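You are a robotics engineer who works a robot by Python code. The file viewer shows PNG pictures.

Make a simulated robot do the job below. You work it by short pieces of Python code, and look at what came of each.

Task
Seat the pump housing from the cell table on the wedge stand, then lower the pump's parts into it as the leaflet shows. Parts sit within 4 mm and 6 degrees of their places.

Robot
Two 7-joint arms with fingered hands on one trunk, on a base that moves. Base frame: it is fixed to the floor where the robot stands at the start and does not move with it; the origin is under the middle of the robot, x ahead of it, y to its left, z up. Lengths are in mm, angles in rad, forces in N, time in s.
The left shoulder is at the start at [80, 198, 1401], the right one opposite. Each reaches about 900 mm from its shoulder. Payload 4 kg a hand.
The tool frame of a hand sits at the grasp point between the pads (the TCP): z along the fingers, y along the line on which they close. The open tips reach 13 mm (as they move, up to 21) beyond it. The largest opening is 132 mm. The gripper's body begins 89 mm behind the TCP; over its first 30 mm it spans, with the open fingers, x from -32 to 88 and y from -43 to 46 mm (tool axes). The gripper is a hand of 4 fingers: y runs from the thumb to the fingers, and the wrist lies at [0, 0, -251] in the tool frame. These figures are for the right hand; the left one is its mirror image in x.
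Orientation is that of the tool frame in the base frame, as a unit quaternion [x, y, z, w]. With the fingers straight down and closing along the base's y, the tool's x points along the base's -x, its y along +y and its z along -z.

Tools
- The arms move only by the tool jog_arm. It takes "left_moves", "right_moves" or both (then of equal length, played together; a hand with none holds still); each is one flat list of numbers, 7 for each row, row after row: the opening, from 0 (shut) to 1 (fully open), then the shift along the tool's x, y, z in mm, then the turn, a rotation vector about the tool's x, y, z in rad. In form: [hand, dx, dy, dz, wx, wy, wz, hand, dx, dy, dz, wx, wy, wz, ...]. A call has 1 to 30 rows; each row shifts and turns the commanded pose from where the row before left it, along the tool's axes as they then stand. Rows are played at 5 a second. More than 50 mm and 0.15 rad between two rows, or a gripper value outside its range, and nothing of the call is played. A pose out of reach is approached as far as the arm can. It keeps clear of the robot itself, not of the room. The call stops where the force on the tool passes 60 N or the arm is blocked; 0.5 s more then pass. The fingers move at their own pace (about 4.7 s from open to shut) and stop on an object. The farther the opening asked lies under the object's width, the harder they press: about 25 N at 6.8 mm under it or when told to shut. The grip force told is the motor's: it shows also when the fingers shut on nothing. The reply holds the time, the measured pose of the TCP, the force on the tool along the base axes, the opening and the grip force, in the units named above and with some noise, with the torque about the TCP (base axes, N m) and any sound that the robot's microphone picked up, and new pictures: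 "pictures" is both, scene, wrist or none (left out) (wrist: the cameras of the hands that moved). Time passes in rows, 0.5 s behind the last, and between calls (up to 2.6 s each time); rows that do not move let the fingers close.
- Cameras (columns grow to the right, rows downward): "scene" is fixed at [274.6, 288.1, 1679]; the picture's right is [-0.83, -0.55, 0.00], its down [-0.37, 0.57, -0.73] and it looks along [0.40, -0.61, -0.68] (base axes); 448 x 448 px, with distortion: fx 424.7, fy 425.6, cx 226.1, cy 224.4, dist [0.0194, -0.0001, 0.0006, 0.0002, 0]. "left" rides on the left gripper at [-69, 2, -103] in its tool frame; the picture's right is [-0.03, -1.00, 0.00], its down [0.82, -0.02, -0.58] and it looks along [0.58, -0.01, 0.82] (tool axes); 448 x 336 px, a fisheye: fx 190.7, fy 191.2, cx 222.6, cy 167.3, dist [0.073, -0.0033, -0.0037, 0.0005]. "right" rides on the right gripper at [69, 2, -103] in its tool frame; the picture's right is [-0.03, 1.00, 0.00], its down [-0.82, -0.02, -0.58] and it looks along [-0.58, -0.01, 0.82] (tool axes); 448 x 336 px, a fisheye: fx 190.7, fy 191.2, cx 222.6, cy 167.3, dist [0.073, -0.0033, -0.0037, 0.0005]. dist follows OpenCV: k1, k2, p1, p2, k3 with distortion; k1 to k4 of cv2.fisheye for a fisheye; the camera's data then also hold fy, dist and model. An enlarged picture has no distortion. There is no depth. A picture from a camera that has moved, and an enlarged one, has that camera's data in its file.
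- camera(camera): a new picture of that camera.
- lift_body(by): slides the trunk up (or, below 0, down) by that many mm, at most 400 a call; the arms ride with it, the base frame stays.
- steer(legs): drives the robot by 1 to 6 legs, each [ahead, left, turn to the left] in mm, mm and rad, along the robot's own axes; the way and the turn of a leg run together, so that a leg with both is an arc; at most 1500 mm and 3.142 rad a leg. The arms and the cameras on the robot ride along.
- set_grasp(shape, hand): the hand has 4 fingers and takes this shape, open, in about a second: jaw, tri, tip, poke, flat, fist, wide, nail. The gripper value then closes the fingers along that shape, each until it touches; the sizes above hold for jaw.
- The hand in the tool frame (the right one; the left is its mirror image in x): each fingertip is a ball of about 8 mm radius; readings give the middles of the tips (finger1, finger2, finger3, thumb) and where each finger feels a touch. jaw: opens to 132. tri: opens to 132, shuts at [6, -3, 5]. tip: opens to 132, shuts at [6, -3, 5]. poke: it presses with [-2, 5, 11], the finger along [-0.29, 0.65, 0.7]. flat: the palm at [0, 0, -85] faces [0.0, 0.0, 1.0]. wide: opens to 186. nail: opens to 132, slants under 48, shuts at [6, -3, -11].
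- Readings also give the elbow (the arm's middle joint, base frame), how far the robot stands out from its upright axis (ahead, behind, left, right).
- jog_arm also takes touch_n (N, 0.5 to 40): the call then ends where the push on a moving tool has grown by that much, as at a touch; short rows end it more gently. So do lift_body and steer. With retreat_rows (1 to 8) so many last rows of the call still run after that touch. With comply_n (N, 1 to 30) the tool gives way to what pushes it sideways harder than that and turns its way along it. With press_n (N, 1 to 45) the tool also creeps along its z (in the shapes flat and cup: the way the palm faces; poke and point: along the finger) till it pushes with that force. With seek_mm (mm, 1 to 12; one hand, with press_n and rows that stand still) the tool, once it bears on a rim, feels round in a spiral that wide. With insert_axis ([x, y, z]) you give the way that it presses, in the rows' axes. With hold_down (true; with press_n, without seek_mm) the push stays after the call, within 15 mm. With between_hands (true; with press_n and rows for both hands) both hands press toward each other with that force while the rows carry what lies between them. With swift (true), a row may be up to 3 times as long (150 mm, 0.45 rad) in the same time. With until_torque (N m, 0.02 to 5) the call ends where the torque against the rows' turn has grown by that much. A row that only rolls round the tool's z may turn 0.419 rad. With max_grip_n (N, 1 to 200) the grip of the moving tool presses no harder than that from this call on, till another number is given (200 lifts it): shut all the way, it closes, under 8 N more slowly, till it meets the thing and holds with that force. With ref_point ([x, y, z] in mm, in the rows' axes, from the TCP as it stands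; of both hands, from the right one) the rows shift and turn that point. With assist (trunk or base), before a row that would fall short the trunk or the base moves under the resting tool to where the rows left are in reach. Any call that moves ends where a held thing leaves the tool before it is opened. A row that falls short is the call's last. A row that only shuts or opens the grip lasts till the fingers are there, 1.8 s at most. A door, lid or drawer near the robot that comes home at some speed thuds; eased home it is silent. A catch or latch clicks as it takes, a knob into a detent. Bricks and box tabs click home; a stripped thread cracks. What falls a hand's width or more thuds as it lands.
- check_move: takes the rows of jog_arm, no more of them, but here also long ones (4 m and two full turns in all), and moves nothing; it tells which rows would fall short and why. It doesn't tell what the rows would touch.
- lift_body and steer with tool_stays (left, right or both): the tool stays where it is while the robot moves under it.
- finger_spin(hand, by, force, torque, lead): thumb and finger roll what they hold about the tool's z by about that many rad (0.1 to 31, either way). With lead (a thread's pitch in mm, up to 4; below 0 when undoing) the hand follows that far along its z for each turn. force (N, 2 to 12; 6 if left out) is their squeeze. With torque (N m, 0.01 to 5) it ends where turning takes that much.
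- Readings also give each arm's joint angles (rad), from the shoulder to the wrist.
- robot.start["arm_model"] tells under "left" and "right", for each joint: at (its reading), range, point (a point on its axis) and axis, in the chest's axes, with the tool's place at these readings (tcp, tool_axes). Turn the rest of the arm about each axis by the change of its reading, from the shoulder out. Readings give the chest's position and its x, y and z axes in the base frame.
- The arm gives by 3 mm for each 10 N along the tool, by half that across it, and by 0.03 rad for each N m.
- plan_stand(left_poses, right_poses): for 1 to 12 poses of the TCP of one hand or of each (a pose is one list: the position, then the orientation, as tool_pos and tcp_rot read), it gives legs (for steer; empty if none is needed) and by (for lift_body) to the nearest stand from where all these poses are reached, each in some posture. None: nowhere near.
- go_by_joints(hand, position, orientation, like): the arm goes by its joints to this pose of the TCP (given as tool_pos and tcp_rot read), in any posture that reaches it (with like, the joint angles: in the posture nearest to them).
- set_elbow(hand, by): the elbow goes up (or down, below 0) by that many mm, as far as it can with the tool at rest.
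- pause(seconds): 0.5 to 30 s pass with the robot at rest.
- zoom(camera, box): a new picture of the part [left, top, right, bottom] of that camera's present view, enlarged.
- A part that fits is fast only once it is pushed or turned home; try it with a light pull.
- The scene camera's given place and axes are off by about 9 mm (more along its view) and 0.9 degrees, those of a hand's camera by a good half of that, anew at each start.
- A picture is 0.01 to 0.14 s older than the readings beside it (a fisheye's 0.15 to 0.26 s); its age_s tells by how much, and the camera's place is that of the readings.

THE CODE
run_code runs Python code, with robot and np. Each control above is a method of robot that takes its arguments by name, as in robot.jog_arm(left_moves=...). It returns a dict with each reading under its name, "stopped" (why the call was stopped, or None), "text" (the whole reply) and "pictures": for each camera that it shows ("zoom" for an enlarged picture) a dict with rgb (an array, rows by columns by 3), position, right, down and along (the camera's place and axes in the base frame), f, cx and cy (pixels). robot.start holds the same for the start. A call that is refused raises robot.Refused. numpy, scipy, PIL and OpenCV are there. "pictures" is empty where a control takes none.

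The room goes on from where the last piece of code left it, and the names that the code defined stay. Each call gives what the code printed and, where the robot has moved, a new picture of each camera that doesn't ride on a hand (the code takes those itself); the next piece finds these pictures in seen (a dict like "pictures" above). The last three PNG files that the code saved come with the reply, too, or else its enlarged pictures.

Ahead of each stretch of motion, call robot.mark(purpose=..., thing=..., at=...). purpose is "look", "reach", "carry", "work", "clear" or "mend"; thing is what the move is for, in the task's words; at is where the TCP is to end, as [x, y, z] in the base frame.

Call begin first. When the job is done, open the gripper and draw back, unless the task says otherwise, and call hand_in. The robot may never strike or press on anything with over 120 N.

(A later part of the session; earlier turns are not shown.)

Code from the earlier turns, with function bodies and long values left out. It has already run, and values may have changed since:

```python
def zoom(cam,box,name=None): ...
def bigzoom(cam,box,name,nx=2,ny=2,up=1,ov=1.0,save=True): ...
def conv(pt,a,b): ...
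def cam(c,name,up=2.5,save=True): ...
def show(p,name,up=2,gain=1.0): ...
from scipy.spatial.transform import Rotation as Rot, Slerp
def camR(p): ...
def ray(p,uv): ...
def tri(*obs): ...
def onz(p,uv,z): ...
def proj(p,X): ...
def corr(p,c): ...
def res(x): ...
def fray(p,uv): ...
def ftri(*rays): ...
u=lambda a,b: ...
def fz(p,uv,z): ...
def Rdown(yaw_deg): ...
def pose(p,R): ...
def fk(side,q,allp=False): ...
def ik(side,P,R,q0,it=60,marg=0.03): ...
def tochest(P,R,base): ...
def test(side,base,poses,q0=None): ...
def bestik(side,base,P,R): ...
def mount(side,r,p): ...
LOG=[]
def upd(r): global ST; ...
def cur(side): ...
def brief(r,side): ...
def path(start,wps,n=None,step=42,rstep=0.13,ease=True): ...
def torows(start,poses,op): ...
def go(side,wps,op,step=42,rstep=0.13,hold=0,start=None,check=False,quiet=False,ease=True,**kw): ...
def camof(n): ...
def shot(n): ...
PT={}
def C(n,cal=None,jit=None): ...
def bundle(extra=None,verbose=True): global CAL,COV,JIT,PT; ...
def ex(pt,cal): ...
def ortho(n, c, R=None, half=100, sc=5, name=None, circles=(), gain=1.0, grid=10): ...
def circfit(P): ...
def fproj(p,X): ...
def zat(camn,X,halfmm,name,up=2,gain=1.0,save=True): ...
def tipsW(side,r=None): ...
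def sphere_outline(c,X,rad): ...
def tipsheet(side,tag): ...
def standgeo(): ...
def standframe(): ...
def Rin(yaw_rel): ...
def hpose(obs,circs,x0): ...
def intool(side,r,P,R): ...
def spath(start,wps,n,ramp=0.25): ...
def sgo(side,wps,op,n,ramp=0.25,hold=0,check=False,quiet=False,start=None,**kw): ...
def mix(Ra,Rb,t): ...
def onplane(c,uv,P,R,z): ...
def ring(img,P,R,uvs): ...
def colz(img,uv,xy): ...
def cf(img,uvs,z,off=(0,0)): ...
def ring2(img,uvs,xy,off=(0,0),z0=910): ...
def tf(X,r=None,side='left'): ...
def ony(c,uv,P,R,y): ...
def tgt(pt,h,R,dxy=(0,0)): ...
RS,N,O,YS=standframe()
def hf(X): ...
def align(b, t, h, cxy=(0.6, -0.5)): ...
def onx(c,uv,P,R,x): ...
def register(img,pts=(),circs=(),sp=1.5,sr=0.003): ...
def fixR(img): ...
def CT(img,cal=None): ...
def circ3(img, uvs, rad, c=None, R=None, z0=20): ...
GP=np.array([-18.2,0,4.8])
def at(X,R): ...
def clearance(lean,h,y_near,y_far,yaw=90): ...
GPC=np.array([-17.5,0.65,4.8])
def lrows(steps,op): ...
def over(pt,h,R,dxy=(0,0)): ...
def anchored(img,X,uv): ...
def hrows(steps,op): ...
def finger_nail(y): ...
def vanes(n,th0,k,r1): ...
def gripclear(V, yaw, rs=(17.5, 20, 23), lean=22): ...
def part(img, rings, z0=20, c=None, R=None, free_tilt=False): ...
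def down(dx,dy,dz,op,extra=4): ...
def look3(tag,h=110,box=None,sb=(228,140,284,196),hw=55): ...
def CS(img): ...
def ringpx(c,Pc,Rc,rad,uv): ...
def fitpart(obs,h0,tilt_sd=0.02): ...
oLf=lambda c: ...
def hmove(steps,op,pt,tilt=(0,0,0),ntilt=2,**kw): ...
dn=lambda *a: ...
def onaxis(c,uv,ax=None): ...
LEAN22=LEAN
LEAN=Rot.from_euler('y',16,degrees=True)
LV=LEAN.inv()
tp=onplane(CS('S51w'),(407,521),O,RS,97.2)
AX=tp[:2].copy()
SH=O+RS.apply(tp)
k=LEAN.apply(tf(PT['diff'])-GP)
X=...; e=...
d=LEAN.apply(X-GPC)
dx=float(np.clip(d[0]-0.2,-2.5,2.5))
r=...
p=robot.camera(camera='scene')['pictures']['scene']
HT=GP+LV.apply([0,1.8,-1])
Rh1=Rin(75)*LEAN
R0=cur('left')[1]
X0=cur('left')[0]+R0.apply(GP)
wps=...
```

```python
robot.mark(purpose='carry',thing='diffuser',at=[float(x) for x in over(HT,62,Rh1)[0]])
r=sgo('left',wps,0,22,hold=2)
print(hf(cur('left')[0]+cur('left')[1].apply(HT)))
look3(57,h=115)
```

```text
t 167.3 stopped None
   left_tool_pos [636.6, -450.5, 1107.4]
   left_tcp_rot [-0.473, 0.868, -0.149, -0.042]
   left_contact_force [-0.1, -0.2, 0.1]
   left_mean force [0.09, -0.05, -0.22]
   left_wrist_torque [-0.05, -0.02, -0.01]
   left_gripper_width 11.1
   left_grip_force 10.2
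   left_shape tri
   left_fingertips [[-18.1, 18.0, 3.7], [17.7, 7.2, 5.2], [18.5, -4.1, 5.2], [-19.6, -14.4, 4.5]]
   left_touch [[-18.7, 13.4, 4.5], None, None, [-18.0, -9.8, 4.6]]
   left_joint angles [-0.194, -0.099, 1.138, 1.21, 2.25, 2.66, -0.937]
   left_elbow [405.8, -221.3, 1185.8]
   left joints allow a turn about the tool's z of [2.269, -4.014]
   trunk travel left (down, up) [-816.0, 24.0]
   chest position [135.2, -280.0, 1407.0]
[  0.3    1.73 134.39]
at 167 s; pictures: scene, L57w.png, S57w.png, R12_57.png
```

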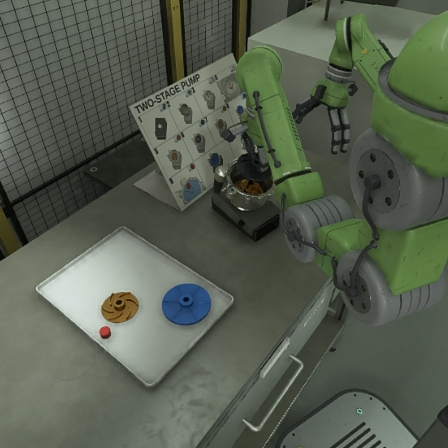

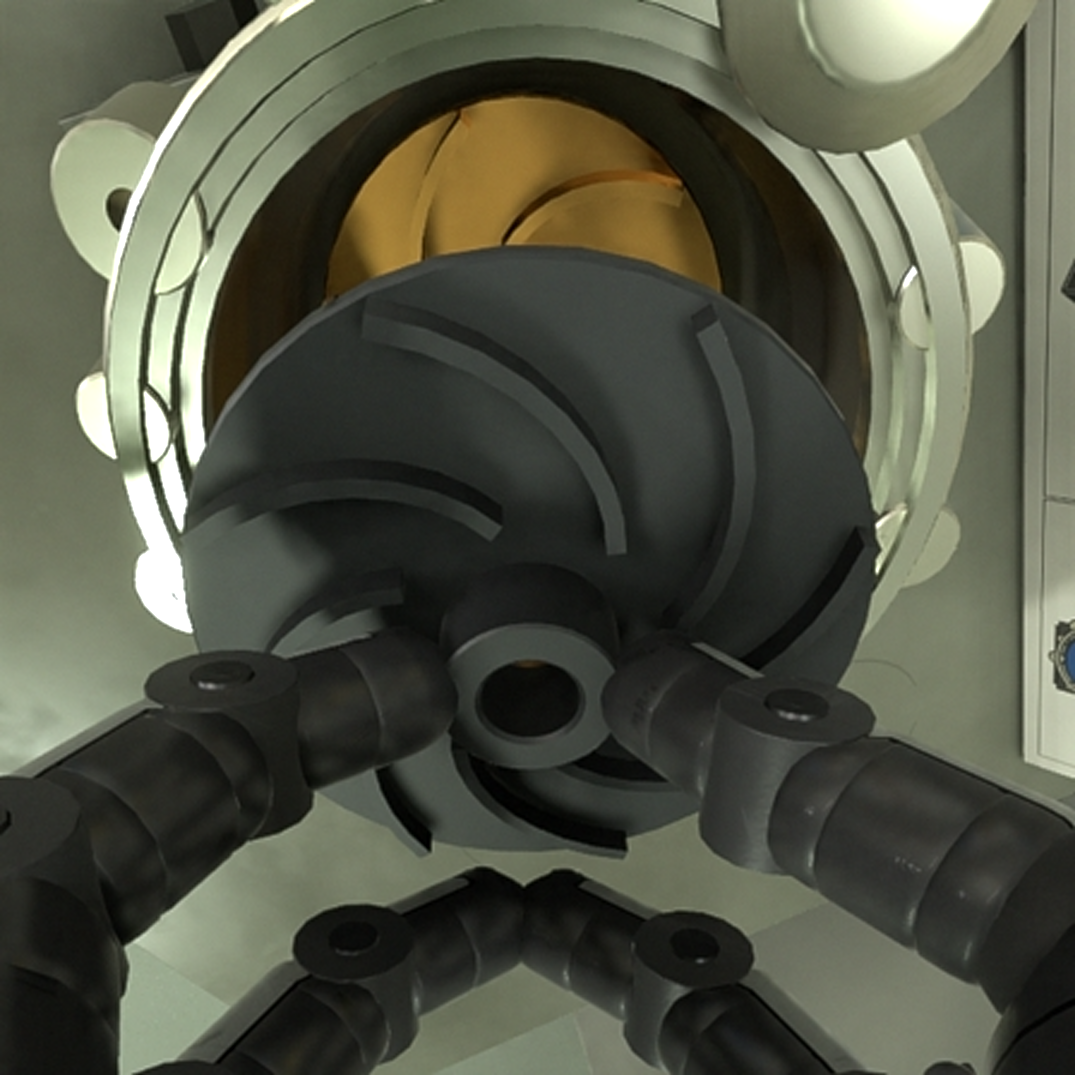

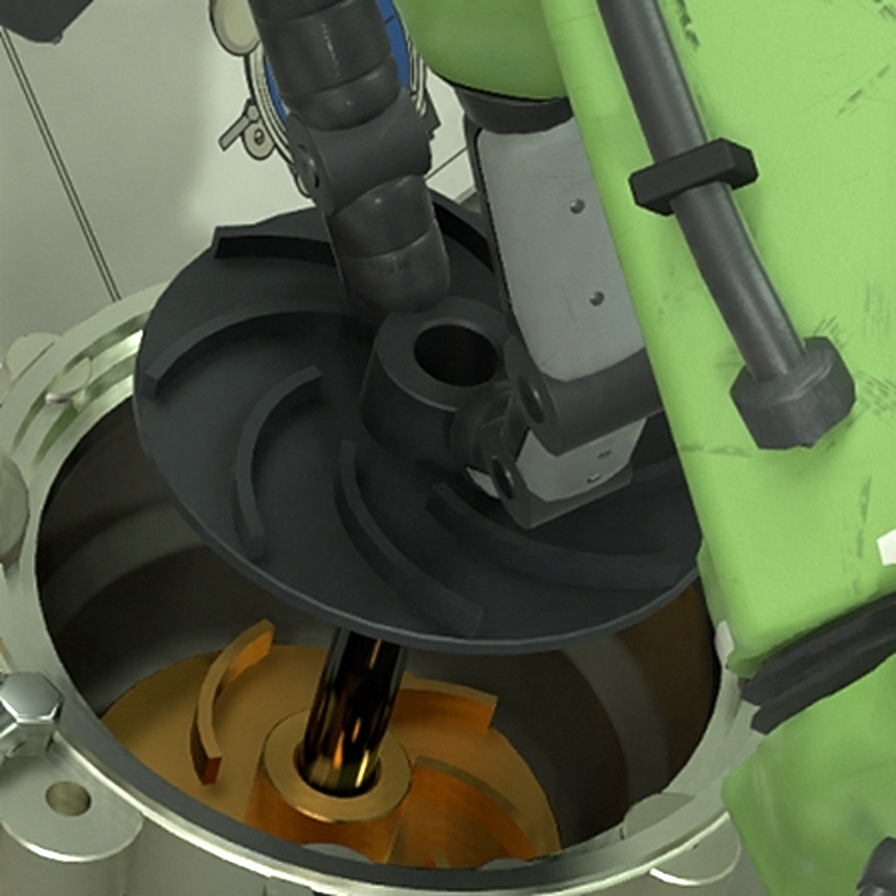

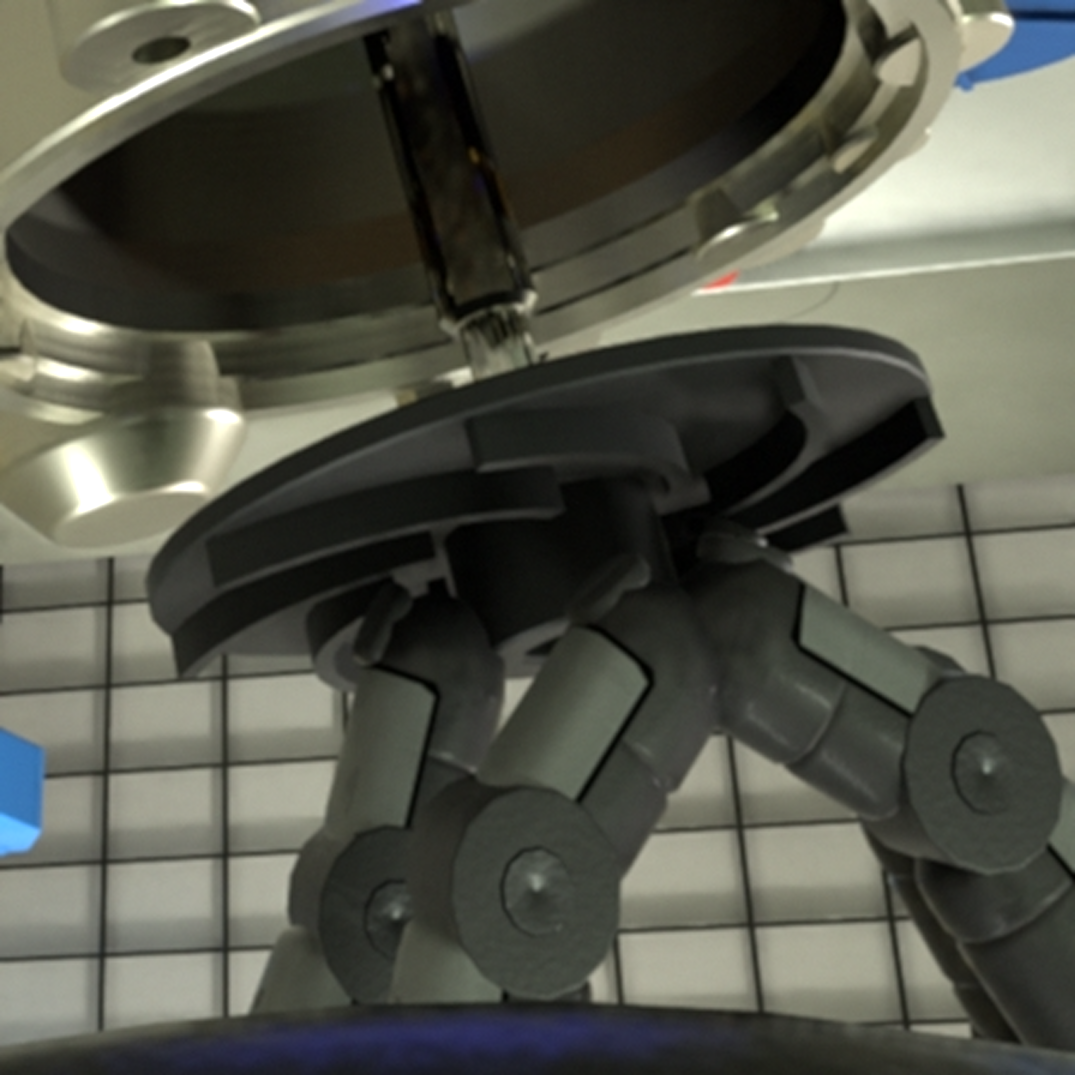

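```python
cs=CS('S57w'); cr=anchored('R12_57',SH,(488,308))
obs=[(cs,6.3,0,[(414,352),(455,323),(497,358),(458,386)]),(cs,11.95,0,[(377,345),(395,385),(440,410),(450,298),(490,306)]),
(cs,45.2,13.2,[(136,385),(150,455),(200,530),(300,598),(400,632),(500,643),(600,627),(680,585),(160,300),(260,220)]),
(cr,45.2,13.2,[(152,595),(250,510),(400,435),(600,370),(800,345),(900,362),(930,390)]),(cr,45.2,16,[(148,575),(250,485),(400,408),(600,348),(800,324),(900,343)])]
x=fitpart(obs,133)
print('bottom',x[:3]-Rot.from_rotvec([x[3],x[4],0]).apply([0,0,16]),'AX',AX)
print('imp hub',onaxis(cs,np.array([337,765])))
for uv in [(320,373),(350,442),(440,487)]:
    v=onplane(cs,uv,O+RS.apply(x[:3]),RS,-8); print(v,np.hypot(*v[:2]),np.degrees(np.arctan2(v[1],v[0]))%45)
```

```text
top [  0.07   0.8  133.11] tilt [0.28 0.55] sd [0.09 0.14 0.11] rms 2.56
bottom [ -0.09   0.88 117.11] AX [-0.23  0.64]
imp hub (np.float64(41.0), array([-2.05, -0.61]))
[12.7  13.39 -8.  ] 18.452586616160296 1.5154887218265785
[-0.11 18.95 -8.  ] 18.95253120448356 0.3198436033115257
[-14.02  13.56  -8.  ] 19.50275283025355 0.9523957394857518
at 167 s; pictures: none, as the robot has not moved
```

```python
r=hmove([(-.2,-.2,-4),(0,0,-5),(0,0,-5),(0,0,-3),(0,0,-2),(0,0,-2),(0,0,-3),(0,0,-5),(0,0,-5),(0,0,-5),(0,0,-5),(0,0,-5),(0,0,-5),(0,0,-5),(0,0,-4),(0,0,-3),(0,0,-2),(0,0,-2),(0,0,0)],0,HT,touch_n=2.5)
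look3(58,h=90)
```

```text
None | moved [  0.12  -1.07 -69.65] now [ 0.41  0.67 64.74] F [ 0.99  1.86 -0.23] grip 9.9 11.8 []
at 172 s; pictures: scene, L58w.png, S58w.png, R12_58.png
```

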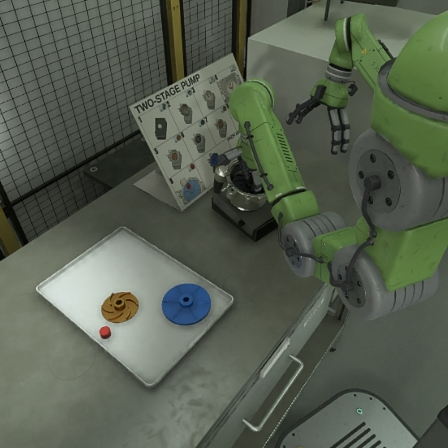

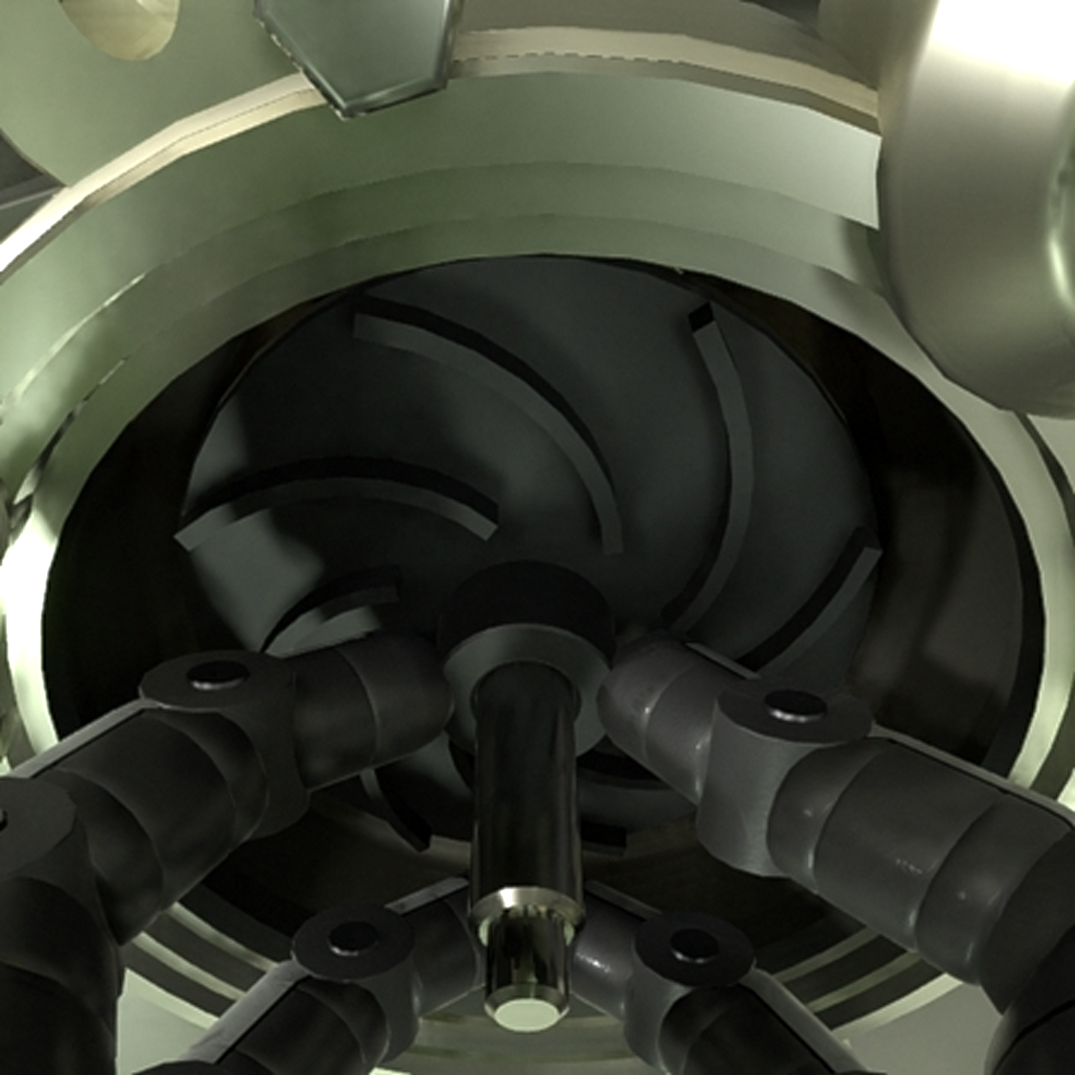

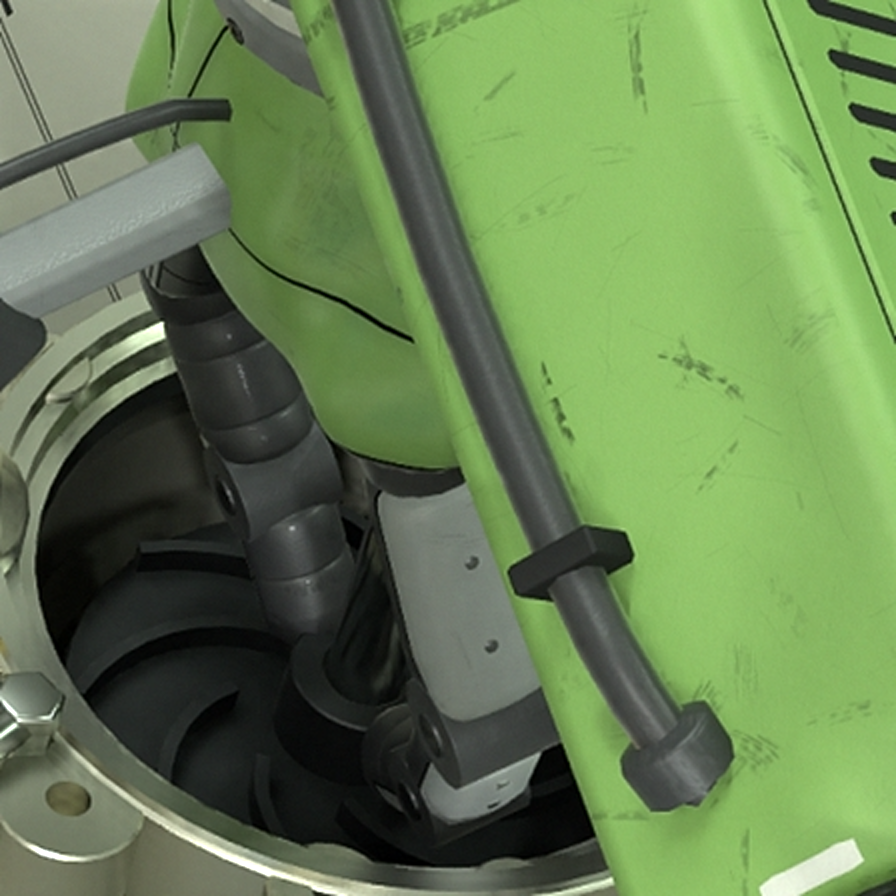

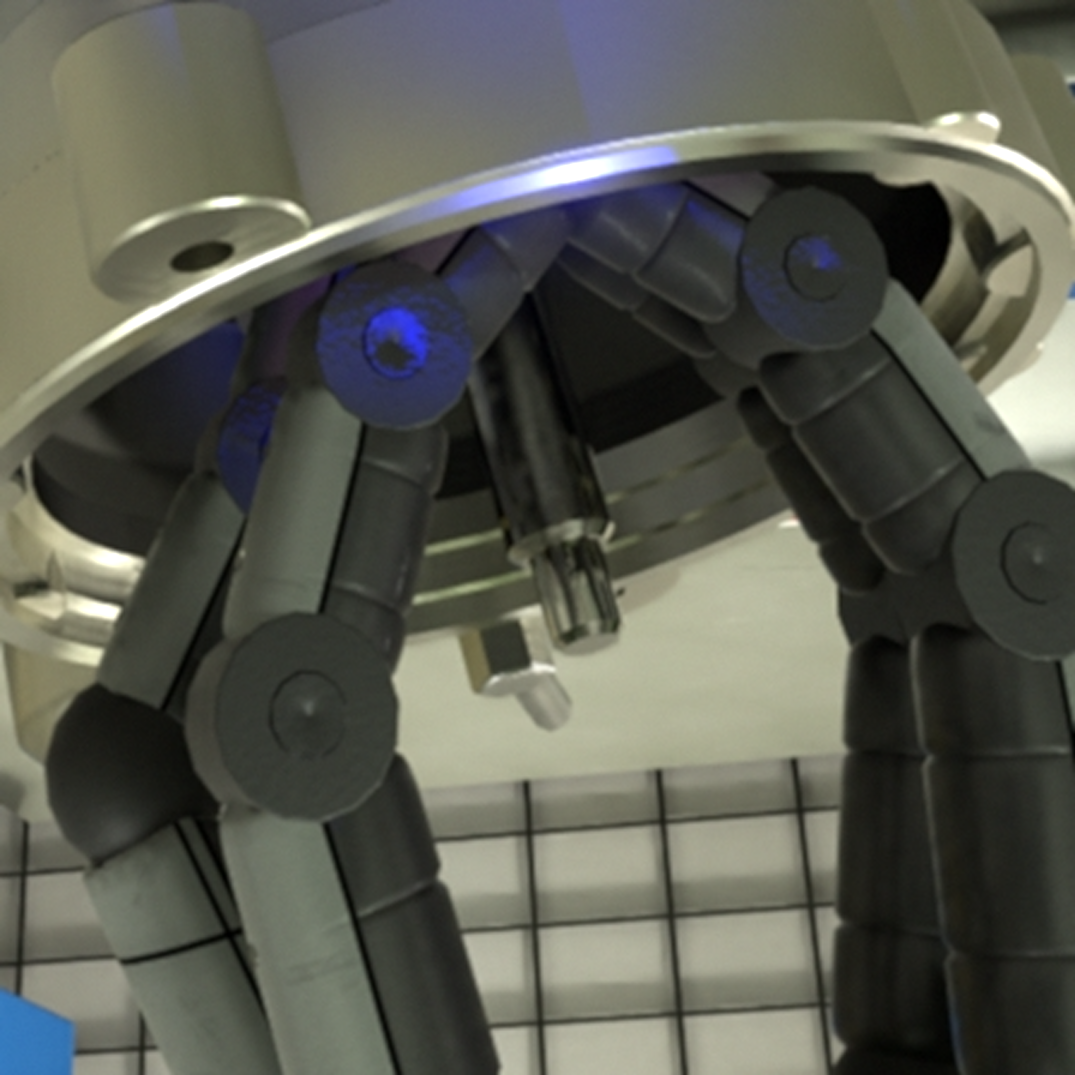

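```python
for h in (56,58,60,62,64):
    print(h,clearance(16,h,18,7,75),clearance(16,h,20.5,20.5,75),clearance(16,h,19.5,19.5,75))
cs=CS('S58w')
x=fitpart([(cs,11.95,0,[(289,665),(300,700),(350,728),(305,640)]),(cs,45.2,13.2,[(72,655),(100,595),(140,558),(230,520)])],63)
for l in LOG[-22:]:
    print(l.get('time'),l.get('left_gripper_width'),l.get('left_grip_force'),l.get('left_fingertips'))
```

```text
56 (np.float64(5.9), (18.2, 1, np.float64(0.0))) (np.float64(-1.6), (18.2, 1, np.float64(0.0))) (np.float64(-1.1), (18.2, 1, np.float64(0.0)))
58 (np.float64(6.3), (18.2, 1, np.float64(0.0))) (np.float64(-0.5), (18.2, 1, np.float64(0.0))) (np.float64(-0.0), (18.2, 1, np.float64(0.0)))
60 (np.float64(7.0), (18.2, 1, np.float64(0.0))) (np.float64(0.9), (18.2, 1, np.float64(0.0))) (np.float64(1.3), (18.2, 1, np.float64(0.0)))
62 (np.float64(7.9), (18.2, 1, np.float64(0.0))) (np.float64(1.9), (18.2, 0, np.float64(0.7))) (np.float64(2.4), (18.2, 0, np.float64(0.7)))
64 (np.float64(8.9), (18.2, 1, np.float64(0.0))) (np.float64(2.6), (18.2, 0, np.float64(0.6))) (np.float64(3.1), (18.2, 0, np.float64(0.6)))
top [-0.4  -0.47 61.49] tilt [-0.31 -1.03] sd [ 6.12  8.13 10.89] rms 2.1
None 12.2 4.8 [[-17.2, 21.9, -11.5], [18.5, 6.0, -10.6], [18.2, -6.4, -11.1], [-18.2, -20.3, -10.2]]
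None 12.3 4.8 [[-17.2, 21.9, -11.5], [18.5, 6.0, -10.6], [18.2, -6.4, -11.1], [-18.2, -20.3, -10.2]]
None 31.3 0.0 [[-18.3, 23.8, -11.2], [18.6, 22.6, -10.6], [18.6, -24.4, -11.0], [-19.1, -23.2, -11.1]]
None 31.3 0.1 [[-18.1, 22.6, -11.0], [18.6, 22.6, -10.6], [18.6, -24.4, -11.0], [-19.1, -23.2, -11.1]]
None 129.3 0.2 [[-17.7, 72.4, 5.3], [18.0, 74.3, 5.0], [17.7, -72.4, 5.0], [-18.9, -72.9, 6.4]]
None 30.8 0.1 [[-17.2, 22.6, 4.6], [17.5, 22.8, 6.2], [17.8, -23.1, 5.0], [-18.9, -23.0, 4.8]]
None 30.2 0.1 [[-17.2, 22.6, 4.6], [17.5, 22.8, 6.2], [17.8, -23.1, 5.0], [-18.9, -23.0, 4.8]]
None 11.9 15.0 [[-18.2, 17.3, 5.7], [17.3, 6.1, 4.0], [18.8, -4.3, 5.4], [-19.0, -17.3, 5.4]]
None 11.9 14.9 [[-18.2, 17.3, 5.7], [17.3, 6.1, 4.0], [18.8, -4.3, 5.4], [-19.0, -17.3, 5.4]]
None 11.9 15.3 [[-18.2, 17.3, 5.7], [17.3, 6.1, 4.0], [18.8, -4.3, 5.4], [-19.0, -17.3, 5.4]]
None 11.8 15.2 [[-18.2, 17.3, 5.7], [17.3, 6.1, 4.0], [18.8, -4.3, 5.4], [-19.8, -16.4, 6.0]]
None 11.7 15.0 [[-18.2, 17.3, 5.7], [17.3, 6.1, 4.0], [18.8, -4.3, 5.4], [-19.8, -16.4, 6.0]]
None 12.4 15.2 [[-18.2, 17.3, 5.7], [17.3, 6.1, 4.0], [18.8, -4.3, 5.4], [-19.8, -16.4, 6.0]]
None 12.3 15.2 [[-18.2, 17.3, 5.7], [17.3, 6.1, 4.0], [18.8, -4.3, 5.4], [-19.3, -16.1, 4.1]]
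None 25.6 0.1 [[-17.1, 20.2, 5.4], [18.6, 20.7, 5.0], [18.6, -20.7, 4.9], [-19.3, -19.6, 5.5]]
None 25.6 0.0 [[-17.1, 20.2, 5.4], [18.6, 20.7, 5.0], [18.6, -20.7, 4.9], [-19.3, -19.6, 5.5]]
None 31.2 0.2 [[-18.6, 23.0, 5.3], [18.2, 22.4, 4.9], [18.6, -22.9, 4.4], [-19.4, -23.2, 4.8]]
None 31.2 0.0 [[-18.6, 23.0, 5.3], [18.2, 22.4, 4.9], [18.6, -22.9, 4.4], [-19.4, -23.2, 4.8]]
None 11.2 10.2 [[-18.1, 18.0, 3.7], [17.7, 7.2, 5.2], [18.5, -4.1, 5.2], [-19.6, -14.4, 4.5]]
None 11.1 10.0 [[-18.1, 18.0, 3.7], [17.7, 7.2, 5.2], [18.5, -4.1, 5.2], [-19.6, -14.4, 4.5]]
None 11.1 10.2 [[-18.1, 18.0, 3.7], [17.7, 7.2, 5.2], [18.5, -4.1, 5.2], [-19.6, -14.4, 4.5]]
None 11.8 9.9 [[-18.2, 18.9, 4.9], [17.7, 7.2, 5.2], [18.5, -4.1, 5.2], [-19.2, -14.3, 3.3]]
at 172 s; pictures: none, as the robot has not moved
```

```python
robot.mark(purpose='clear',thing='diffuser',at=[float(x) for x in cur('left')[0]+N*66])
r=hmove([(0,0,0)]*4+[(0,0,3),(0,0,8),(0,0,14),(0,0,18),(0,0,15),(0,0,8),(0,0,0)],0.19,HT)
brief(r,'left')
look3(59,h=90)
```

```text
None | moved [-0.65 -0.03 68.23] now [ -0.24   0.63 132.97] F [-0.22  0.16 -0.26] grip 0.0 26.5 []
t 175.3 stopped None
   left_tool_pos [636.1, -451.5, 1105.9]
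   left_tcp_rot [-0.473, 0.868, -0.149, -0.042]
   left_contact_force [-0.1, 0.2, -0.3]
   left_wrist_torque [0.0, 0.0, 0.0]
   left_gripper_width 26.5
   left_grip_force 0.0
   left_shape tri
   left_fingertips [[-17.4, 21.0, 4.6], [18.6, 19.3, 5.1], [17.8, -20.1, 4.7], [-18.8, -20.5, 4.6]]
   left_joint angles [-0.197, -0.093, 1.115, 1.225, 2.255, 2.651, -0.929]
   left_elbow [406.7, -219.1, 1180.6]
   left joints allow a turn about the tool's z of [2.269, -4.014]
   trunk travel left (down, up) [-816.0, 24.0]
   chest position [135.1, -280.0, 1407.0]
at 175 s; pictures: scene, L59w.png, S59w.png, R12_59.png
```

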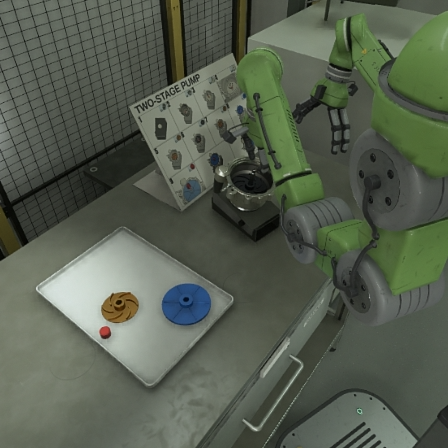

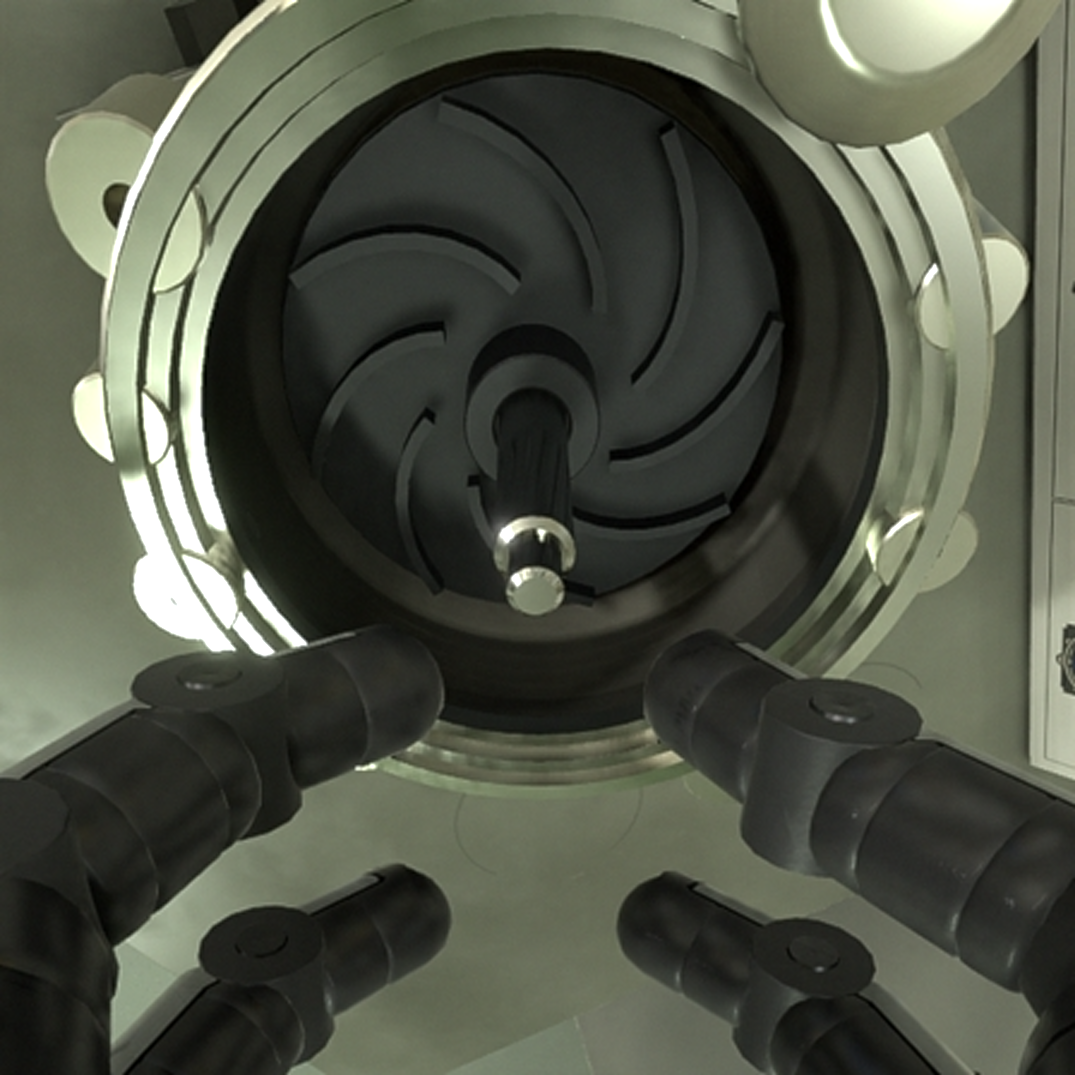

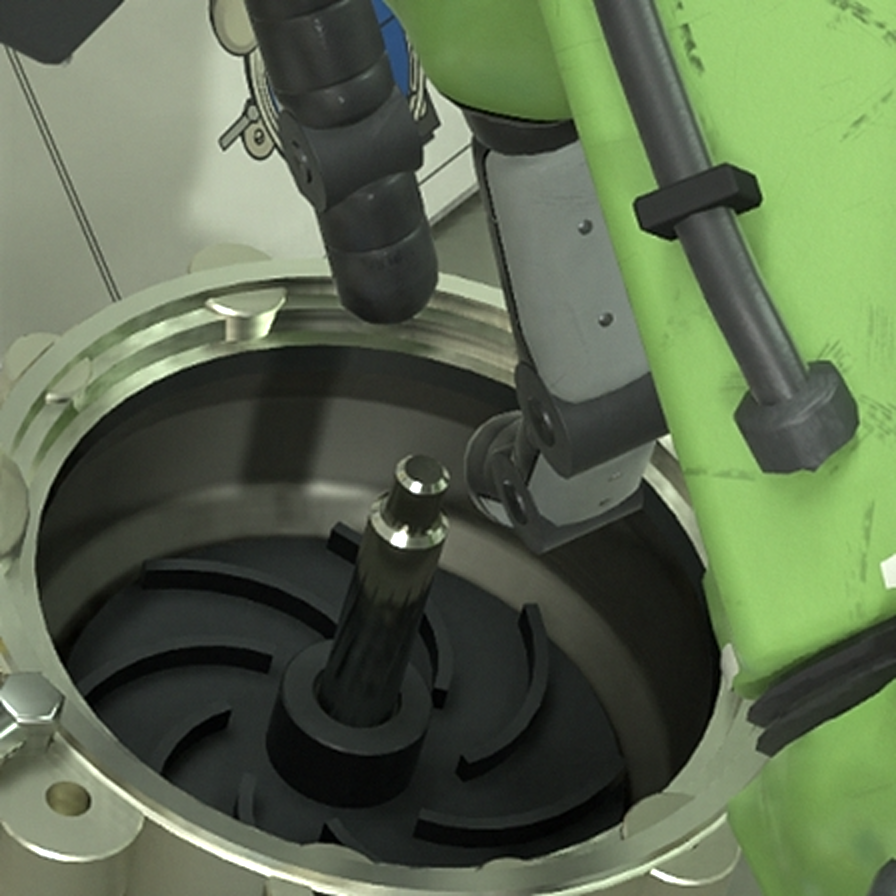

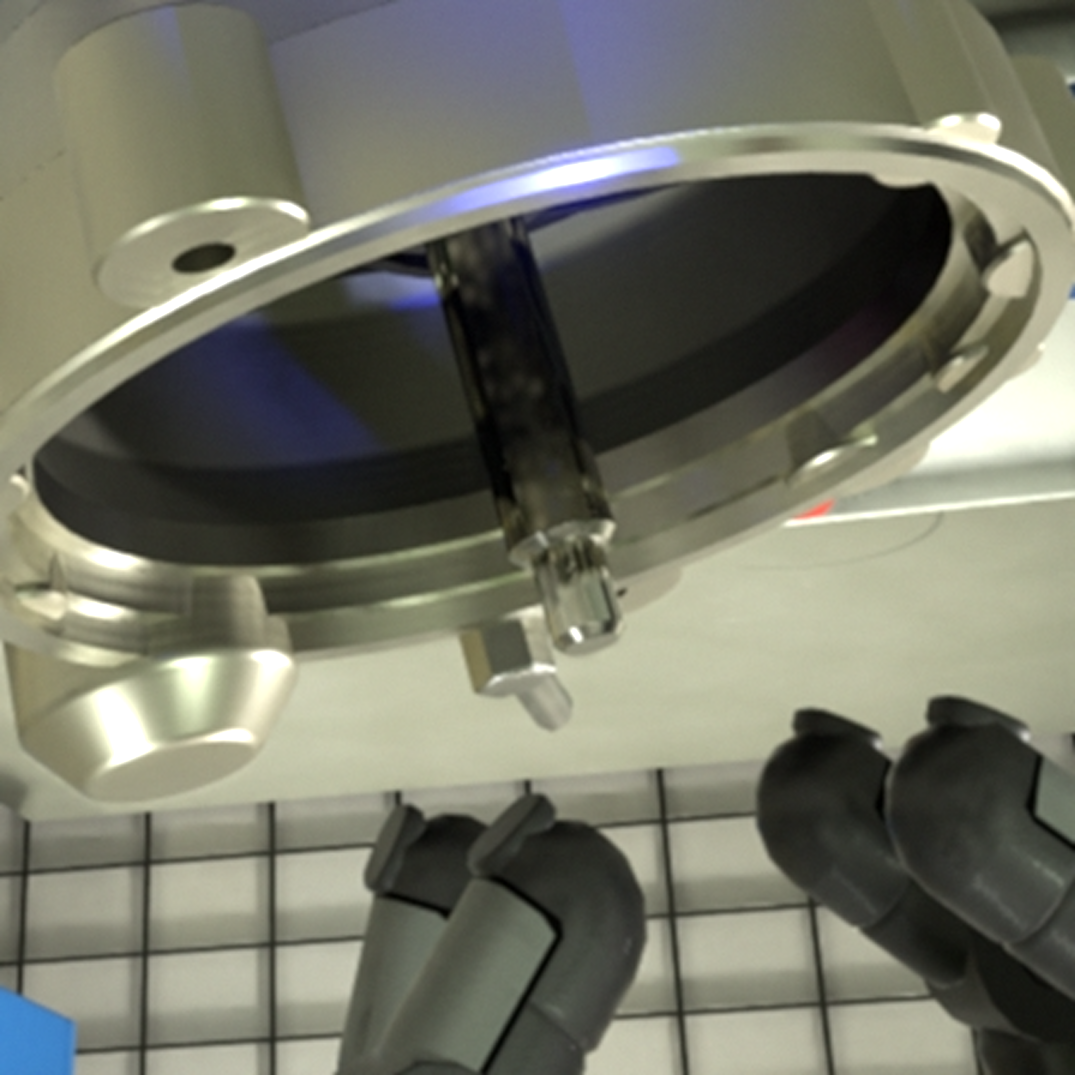

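```python
cs=CS('S59w'); print('diff hub',onaxis(cs,np.array([357,693])),'tip',onaxis(cs,np.array([424,470])))
Rcur=cur('left')[1]; Xc=cur('left')[0]+Rcur.apply(GP)
for lean in (22,20,16):
    L_=Rot.from_euler('y',lean,degrees=True); Rp=Rdown(81)*L_
    Xh=np.array(PT['impB'])+[0,0,16]
    wps=[at(Xc+RS.apply([6,55,8]),Rcur),at((700,-250,1080),mix(Rcur,Rp,.5)),at(Xh+[-5,-25,45],Rp),at(Xh,Rp)]
    print(lean); sgo('left',wps+[at(Xh-[0,0,20],Rp)],0.235,20,check=True)
print(clearance(22,77,20.5,20.5,84),clearance(22,75,20.5,20.5,84),clearance(22,73,20.5,20.5,84))
```

```text
diff hub (np.float64(58.0), array([-0.84, -0.25])) tip (np.float64(108.5), array([-1.75, -0.52]))
22
every row is in reach
left fingertips at the last pose, as now bent (base frame): [[737.0, -44.0, 917.0], [733.0, -77.0, 931.0], [772.0, -84.0, 931.0], [779.0, -50.0, 917.0]]
20
every row is in reach
left fingertips at the last pose, as now bent (base frame): [[737.0, -44.0, 918.0], [733.0, -78.0, 930.0], [772.0, -84.0, 930.0], [779.0, -50.0, 917.0]]
16
every row is in reach
left fingertips at the last pose, as now bent (base frame): [[737.0, -44.0, 918.0], [732.0, -79.0, 928.0], [772.0, -85.0, 928.0], [779.0, -50.0, 917.0]]
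(np.float64(9.1), (18.2, 0, np.float64(0.0))) (np.float64(8.1), (18.2, 0, np.float64(0.0))) (np.float64(7.2), (18.2, 0, np.float64(0.0)))
at 175 s; pictures: scene
```

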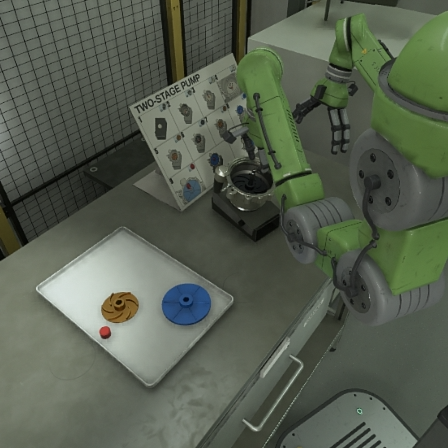

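```python
LEAN=LEAN22; LV=LEAN.inv(); Rp=Rdown(81)*LEAN
Xh=np.array(PT['impB'])+[0,0,16]
wps=[at(Xc+RS.apply([6,55,8]),Rcur),at((700,-250,1080),mix(Rcur,Rp,.5)),at(Xh+[-5,-25,45],Rp),at(Xh,Rp)]
robot.mark(purpose='reach',thing='second impeller',at=[float(x) for x in at(np.array(PT['impB'])-[0,0,3],Rp)[0]])
r=sgo('left',wps,[0.19,0.235,0.235,0.235],19,hold=2,quiet=True); print(r['stopped'],cur('left')[0]+cur('left')[1].apply(GP),r['left_gripper_width'])
q=show(zoom('left',[135,25,315,205]),'L60w',2.4,1.3)
```

```text
None [756.68 -48.92 939.24] 31.5
at 181 s; pictures: scene, L60w.png
```

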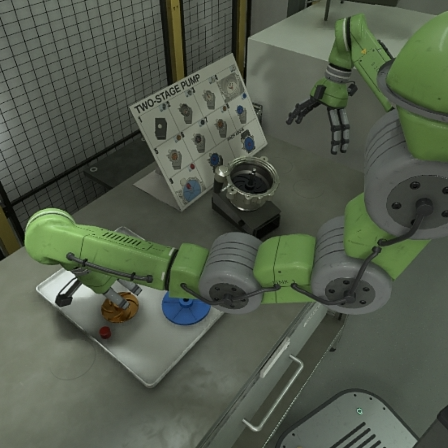

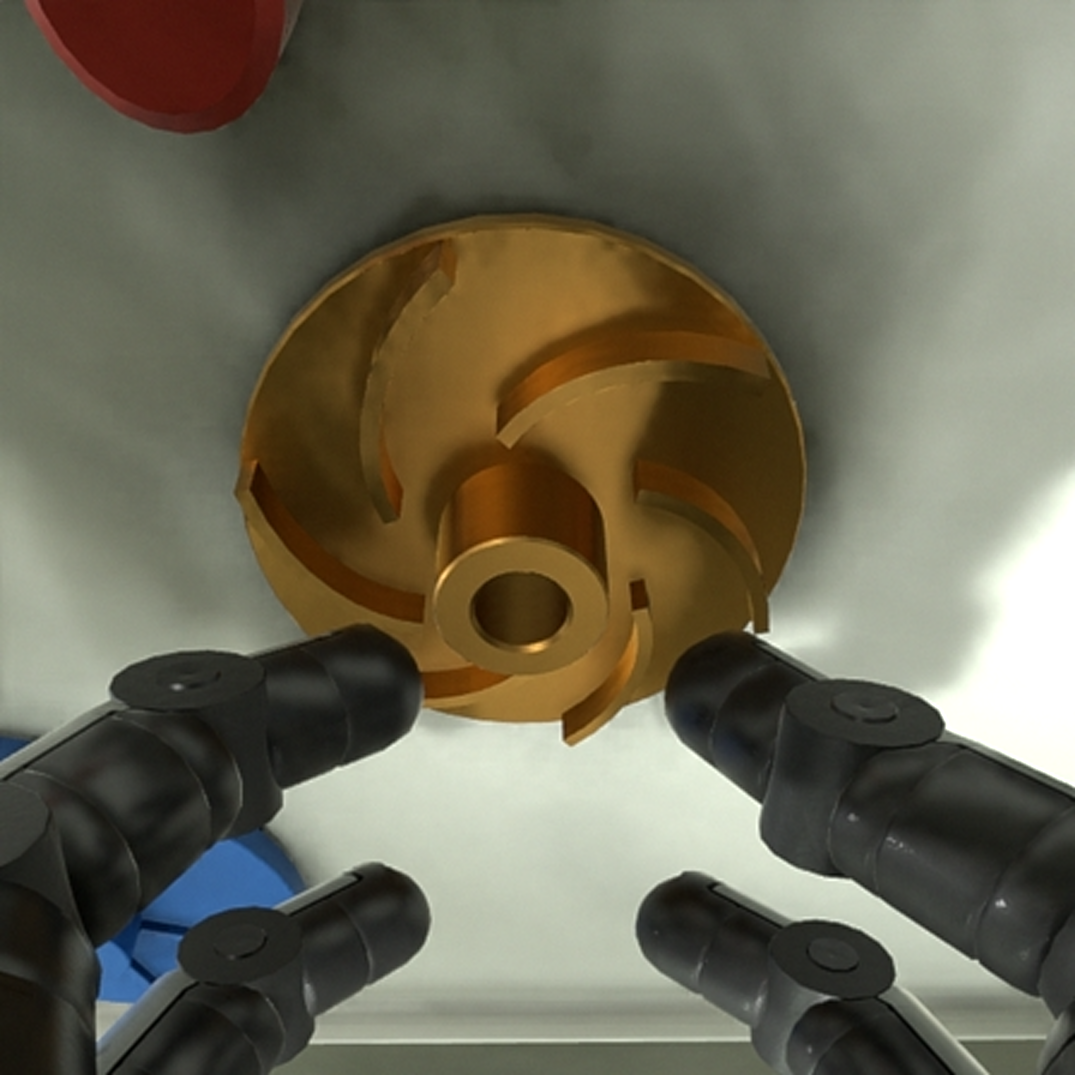

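```python
X,t,e=part('L60w',[(11.95,0,[(434,606),(521,537),(608,612),(521,674),(458,560),(585,563),(460,655),(582,658)]),(6.3,0,[(470,610),(521,571),(572,613),(521,652)]),
 (39.9,15.8,[(245,450),(300,322),(400,247),(520,223),(650,252),(750,330),(805,470),(780,570),(520,722),(280,610)])],z0=25)
off=LEAN.apply(X-GPC); print(X,t,e,off)
import glob,os
print(sorted(glob.glob('L4*.png'))+sorted(glob.glob('L5*.png')))
```

```text
[-23.51   3.81  18.77] [-0.18  0.  ] 0.95 [-0.34  3.16 15.2 ]
['L40w.png', 'L41f.png', 'L41w.png', 'L42w.png', 'L43w.png', 'L44w.png', 'L45w.png', 'L46w.png', 'L47w.png', 'L48w.png', 'L49w.png', 'L50w.png', 'L51w.png', 'L52w.png', 'L53w.png', 'L54w.png', 'L55w.png', 'L56w.png', 'L57w.png', 'L58w.png', 'L59w.png']
at 181 s; pictures: none, as the robot has not moved
```

```python
r=down(-0.3,3.0,17.0,0.235,extra=2)
q=show(zoom('left',[135,25,315,205]),'L61w',2.4,1.3)
r=upd(robot.jog_arm(left_moves=[0,0,0,0,0,0,0]*3,max_grip_n=15)); brief(r,'left')
q=show(zoom('left',[135,25,315,205]),'L62w',2.4,1.3)
```

```text
stopped in row 8 (left hand): the force on the tool changed by as much as was asked; the commanded pose now lies on the row's line, as far along as the tool got [ -1.8   1.5 -18.3] [0.0, 0.2, 1.3]
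t 185.1 stopped None
   left_tool_pos [753.4, -61.7, 930.5]
   left_tcp_rot [-0.635, 0.748, -0.126, -0.145]
   left_contact_force [0.4, 0.1, -0.8]
   left_mean force [0.01, 0.13, 0.33]
   left_wrist_torque [0.0, 0.0, 0.01]
   left_gripper_width 12.3
   left_grip_force 15.3
   left_shape tri
   left_fingertips [[-18.0, 16.8, 5.1], [18.4, 4.4, 3.8], [17.9, -4.8, 4.6], [-18.0, -16.0, 4.7]]
   left_touch [[-18.9, 12.0, 5.4], None, None, [-17.3, -12.4, 5.9]]
   left_joint angles [0.771, 0.243, 0.689, 0.737, 2.639, 2.323, -1.29]
   left_elbow [475.8, -70.4, 1171.8]
   left joints allow a turn about the tool's z of [1.745, -4.363]
   trunk travel left (down, up) [-816.0, 24.0]
   chest position [135.1, -277.8, 1405.5]
at 185 s; pictures: scene, L61w.png, L62w.png
```

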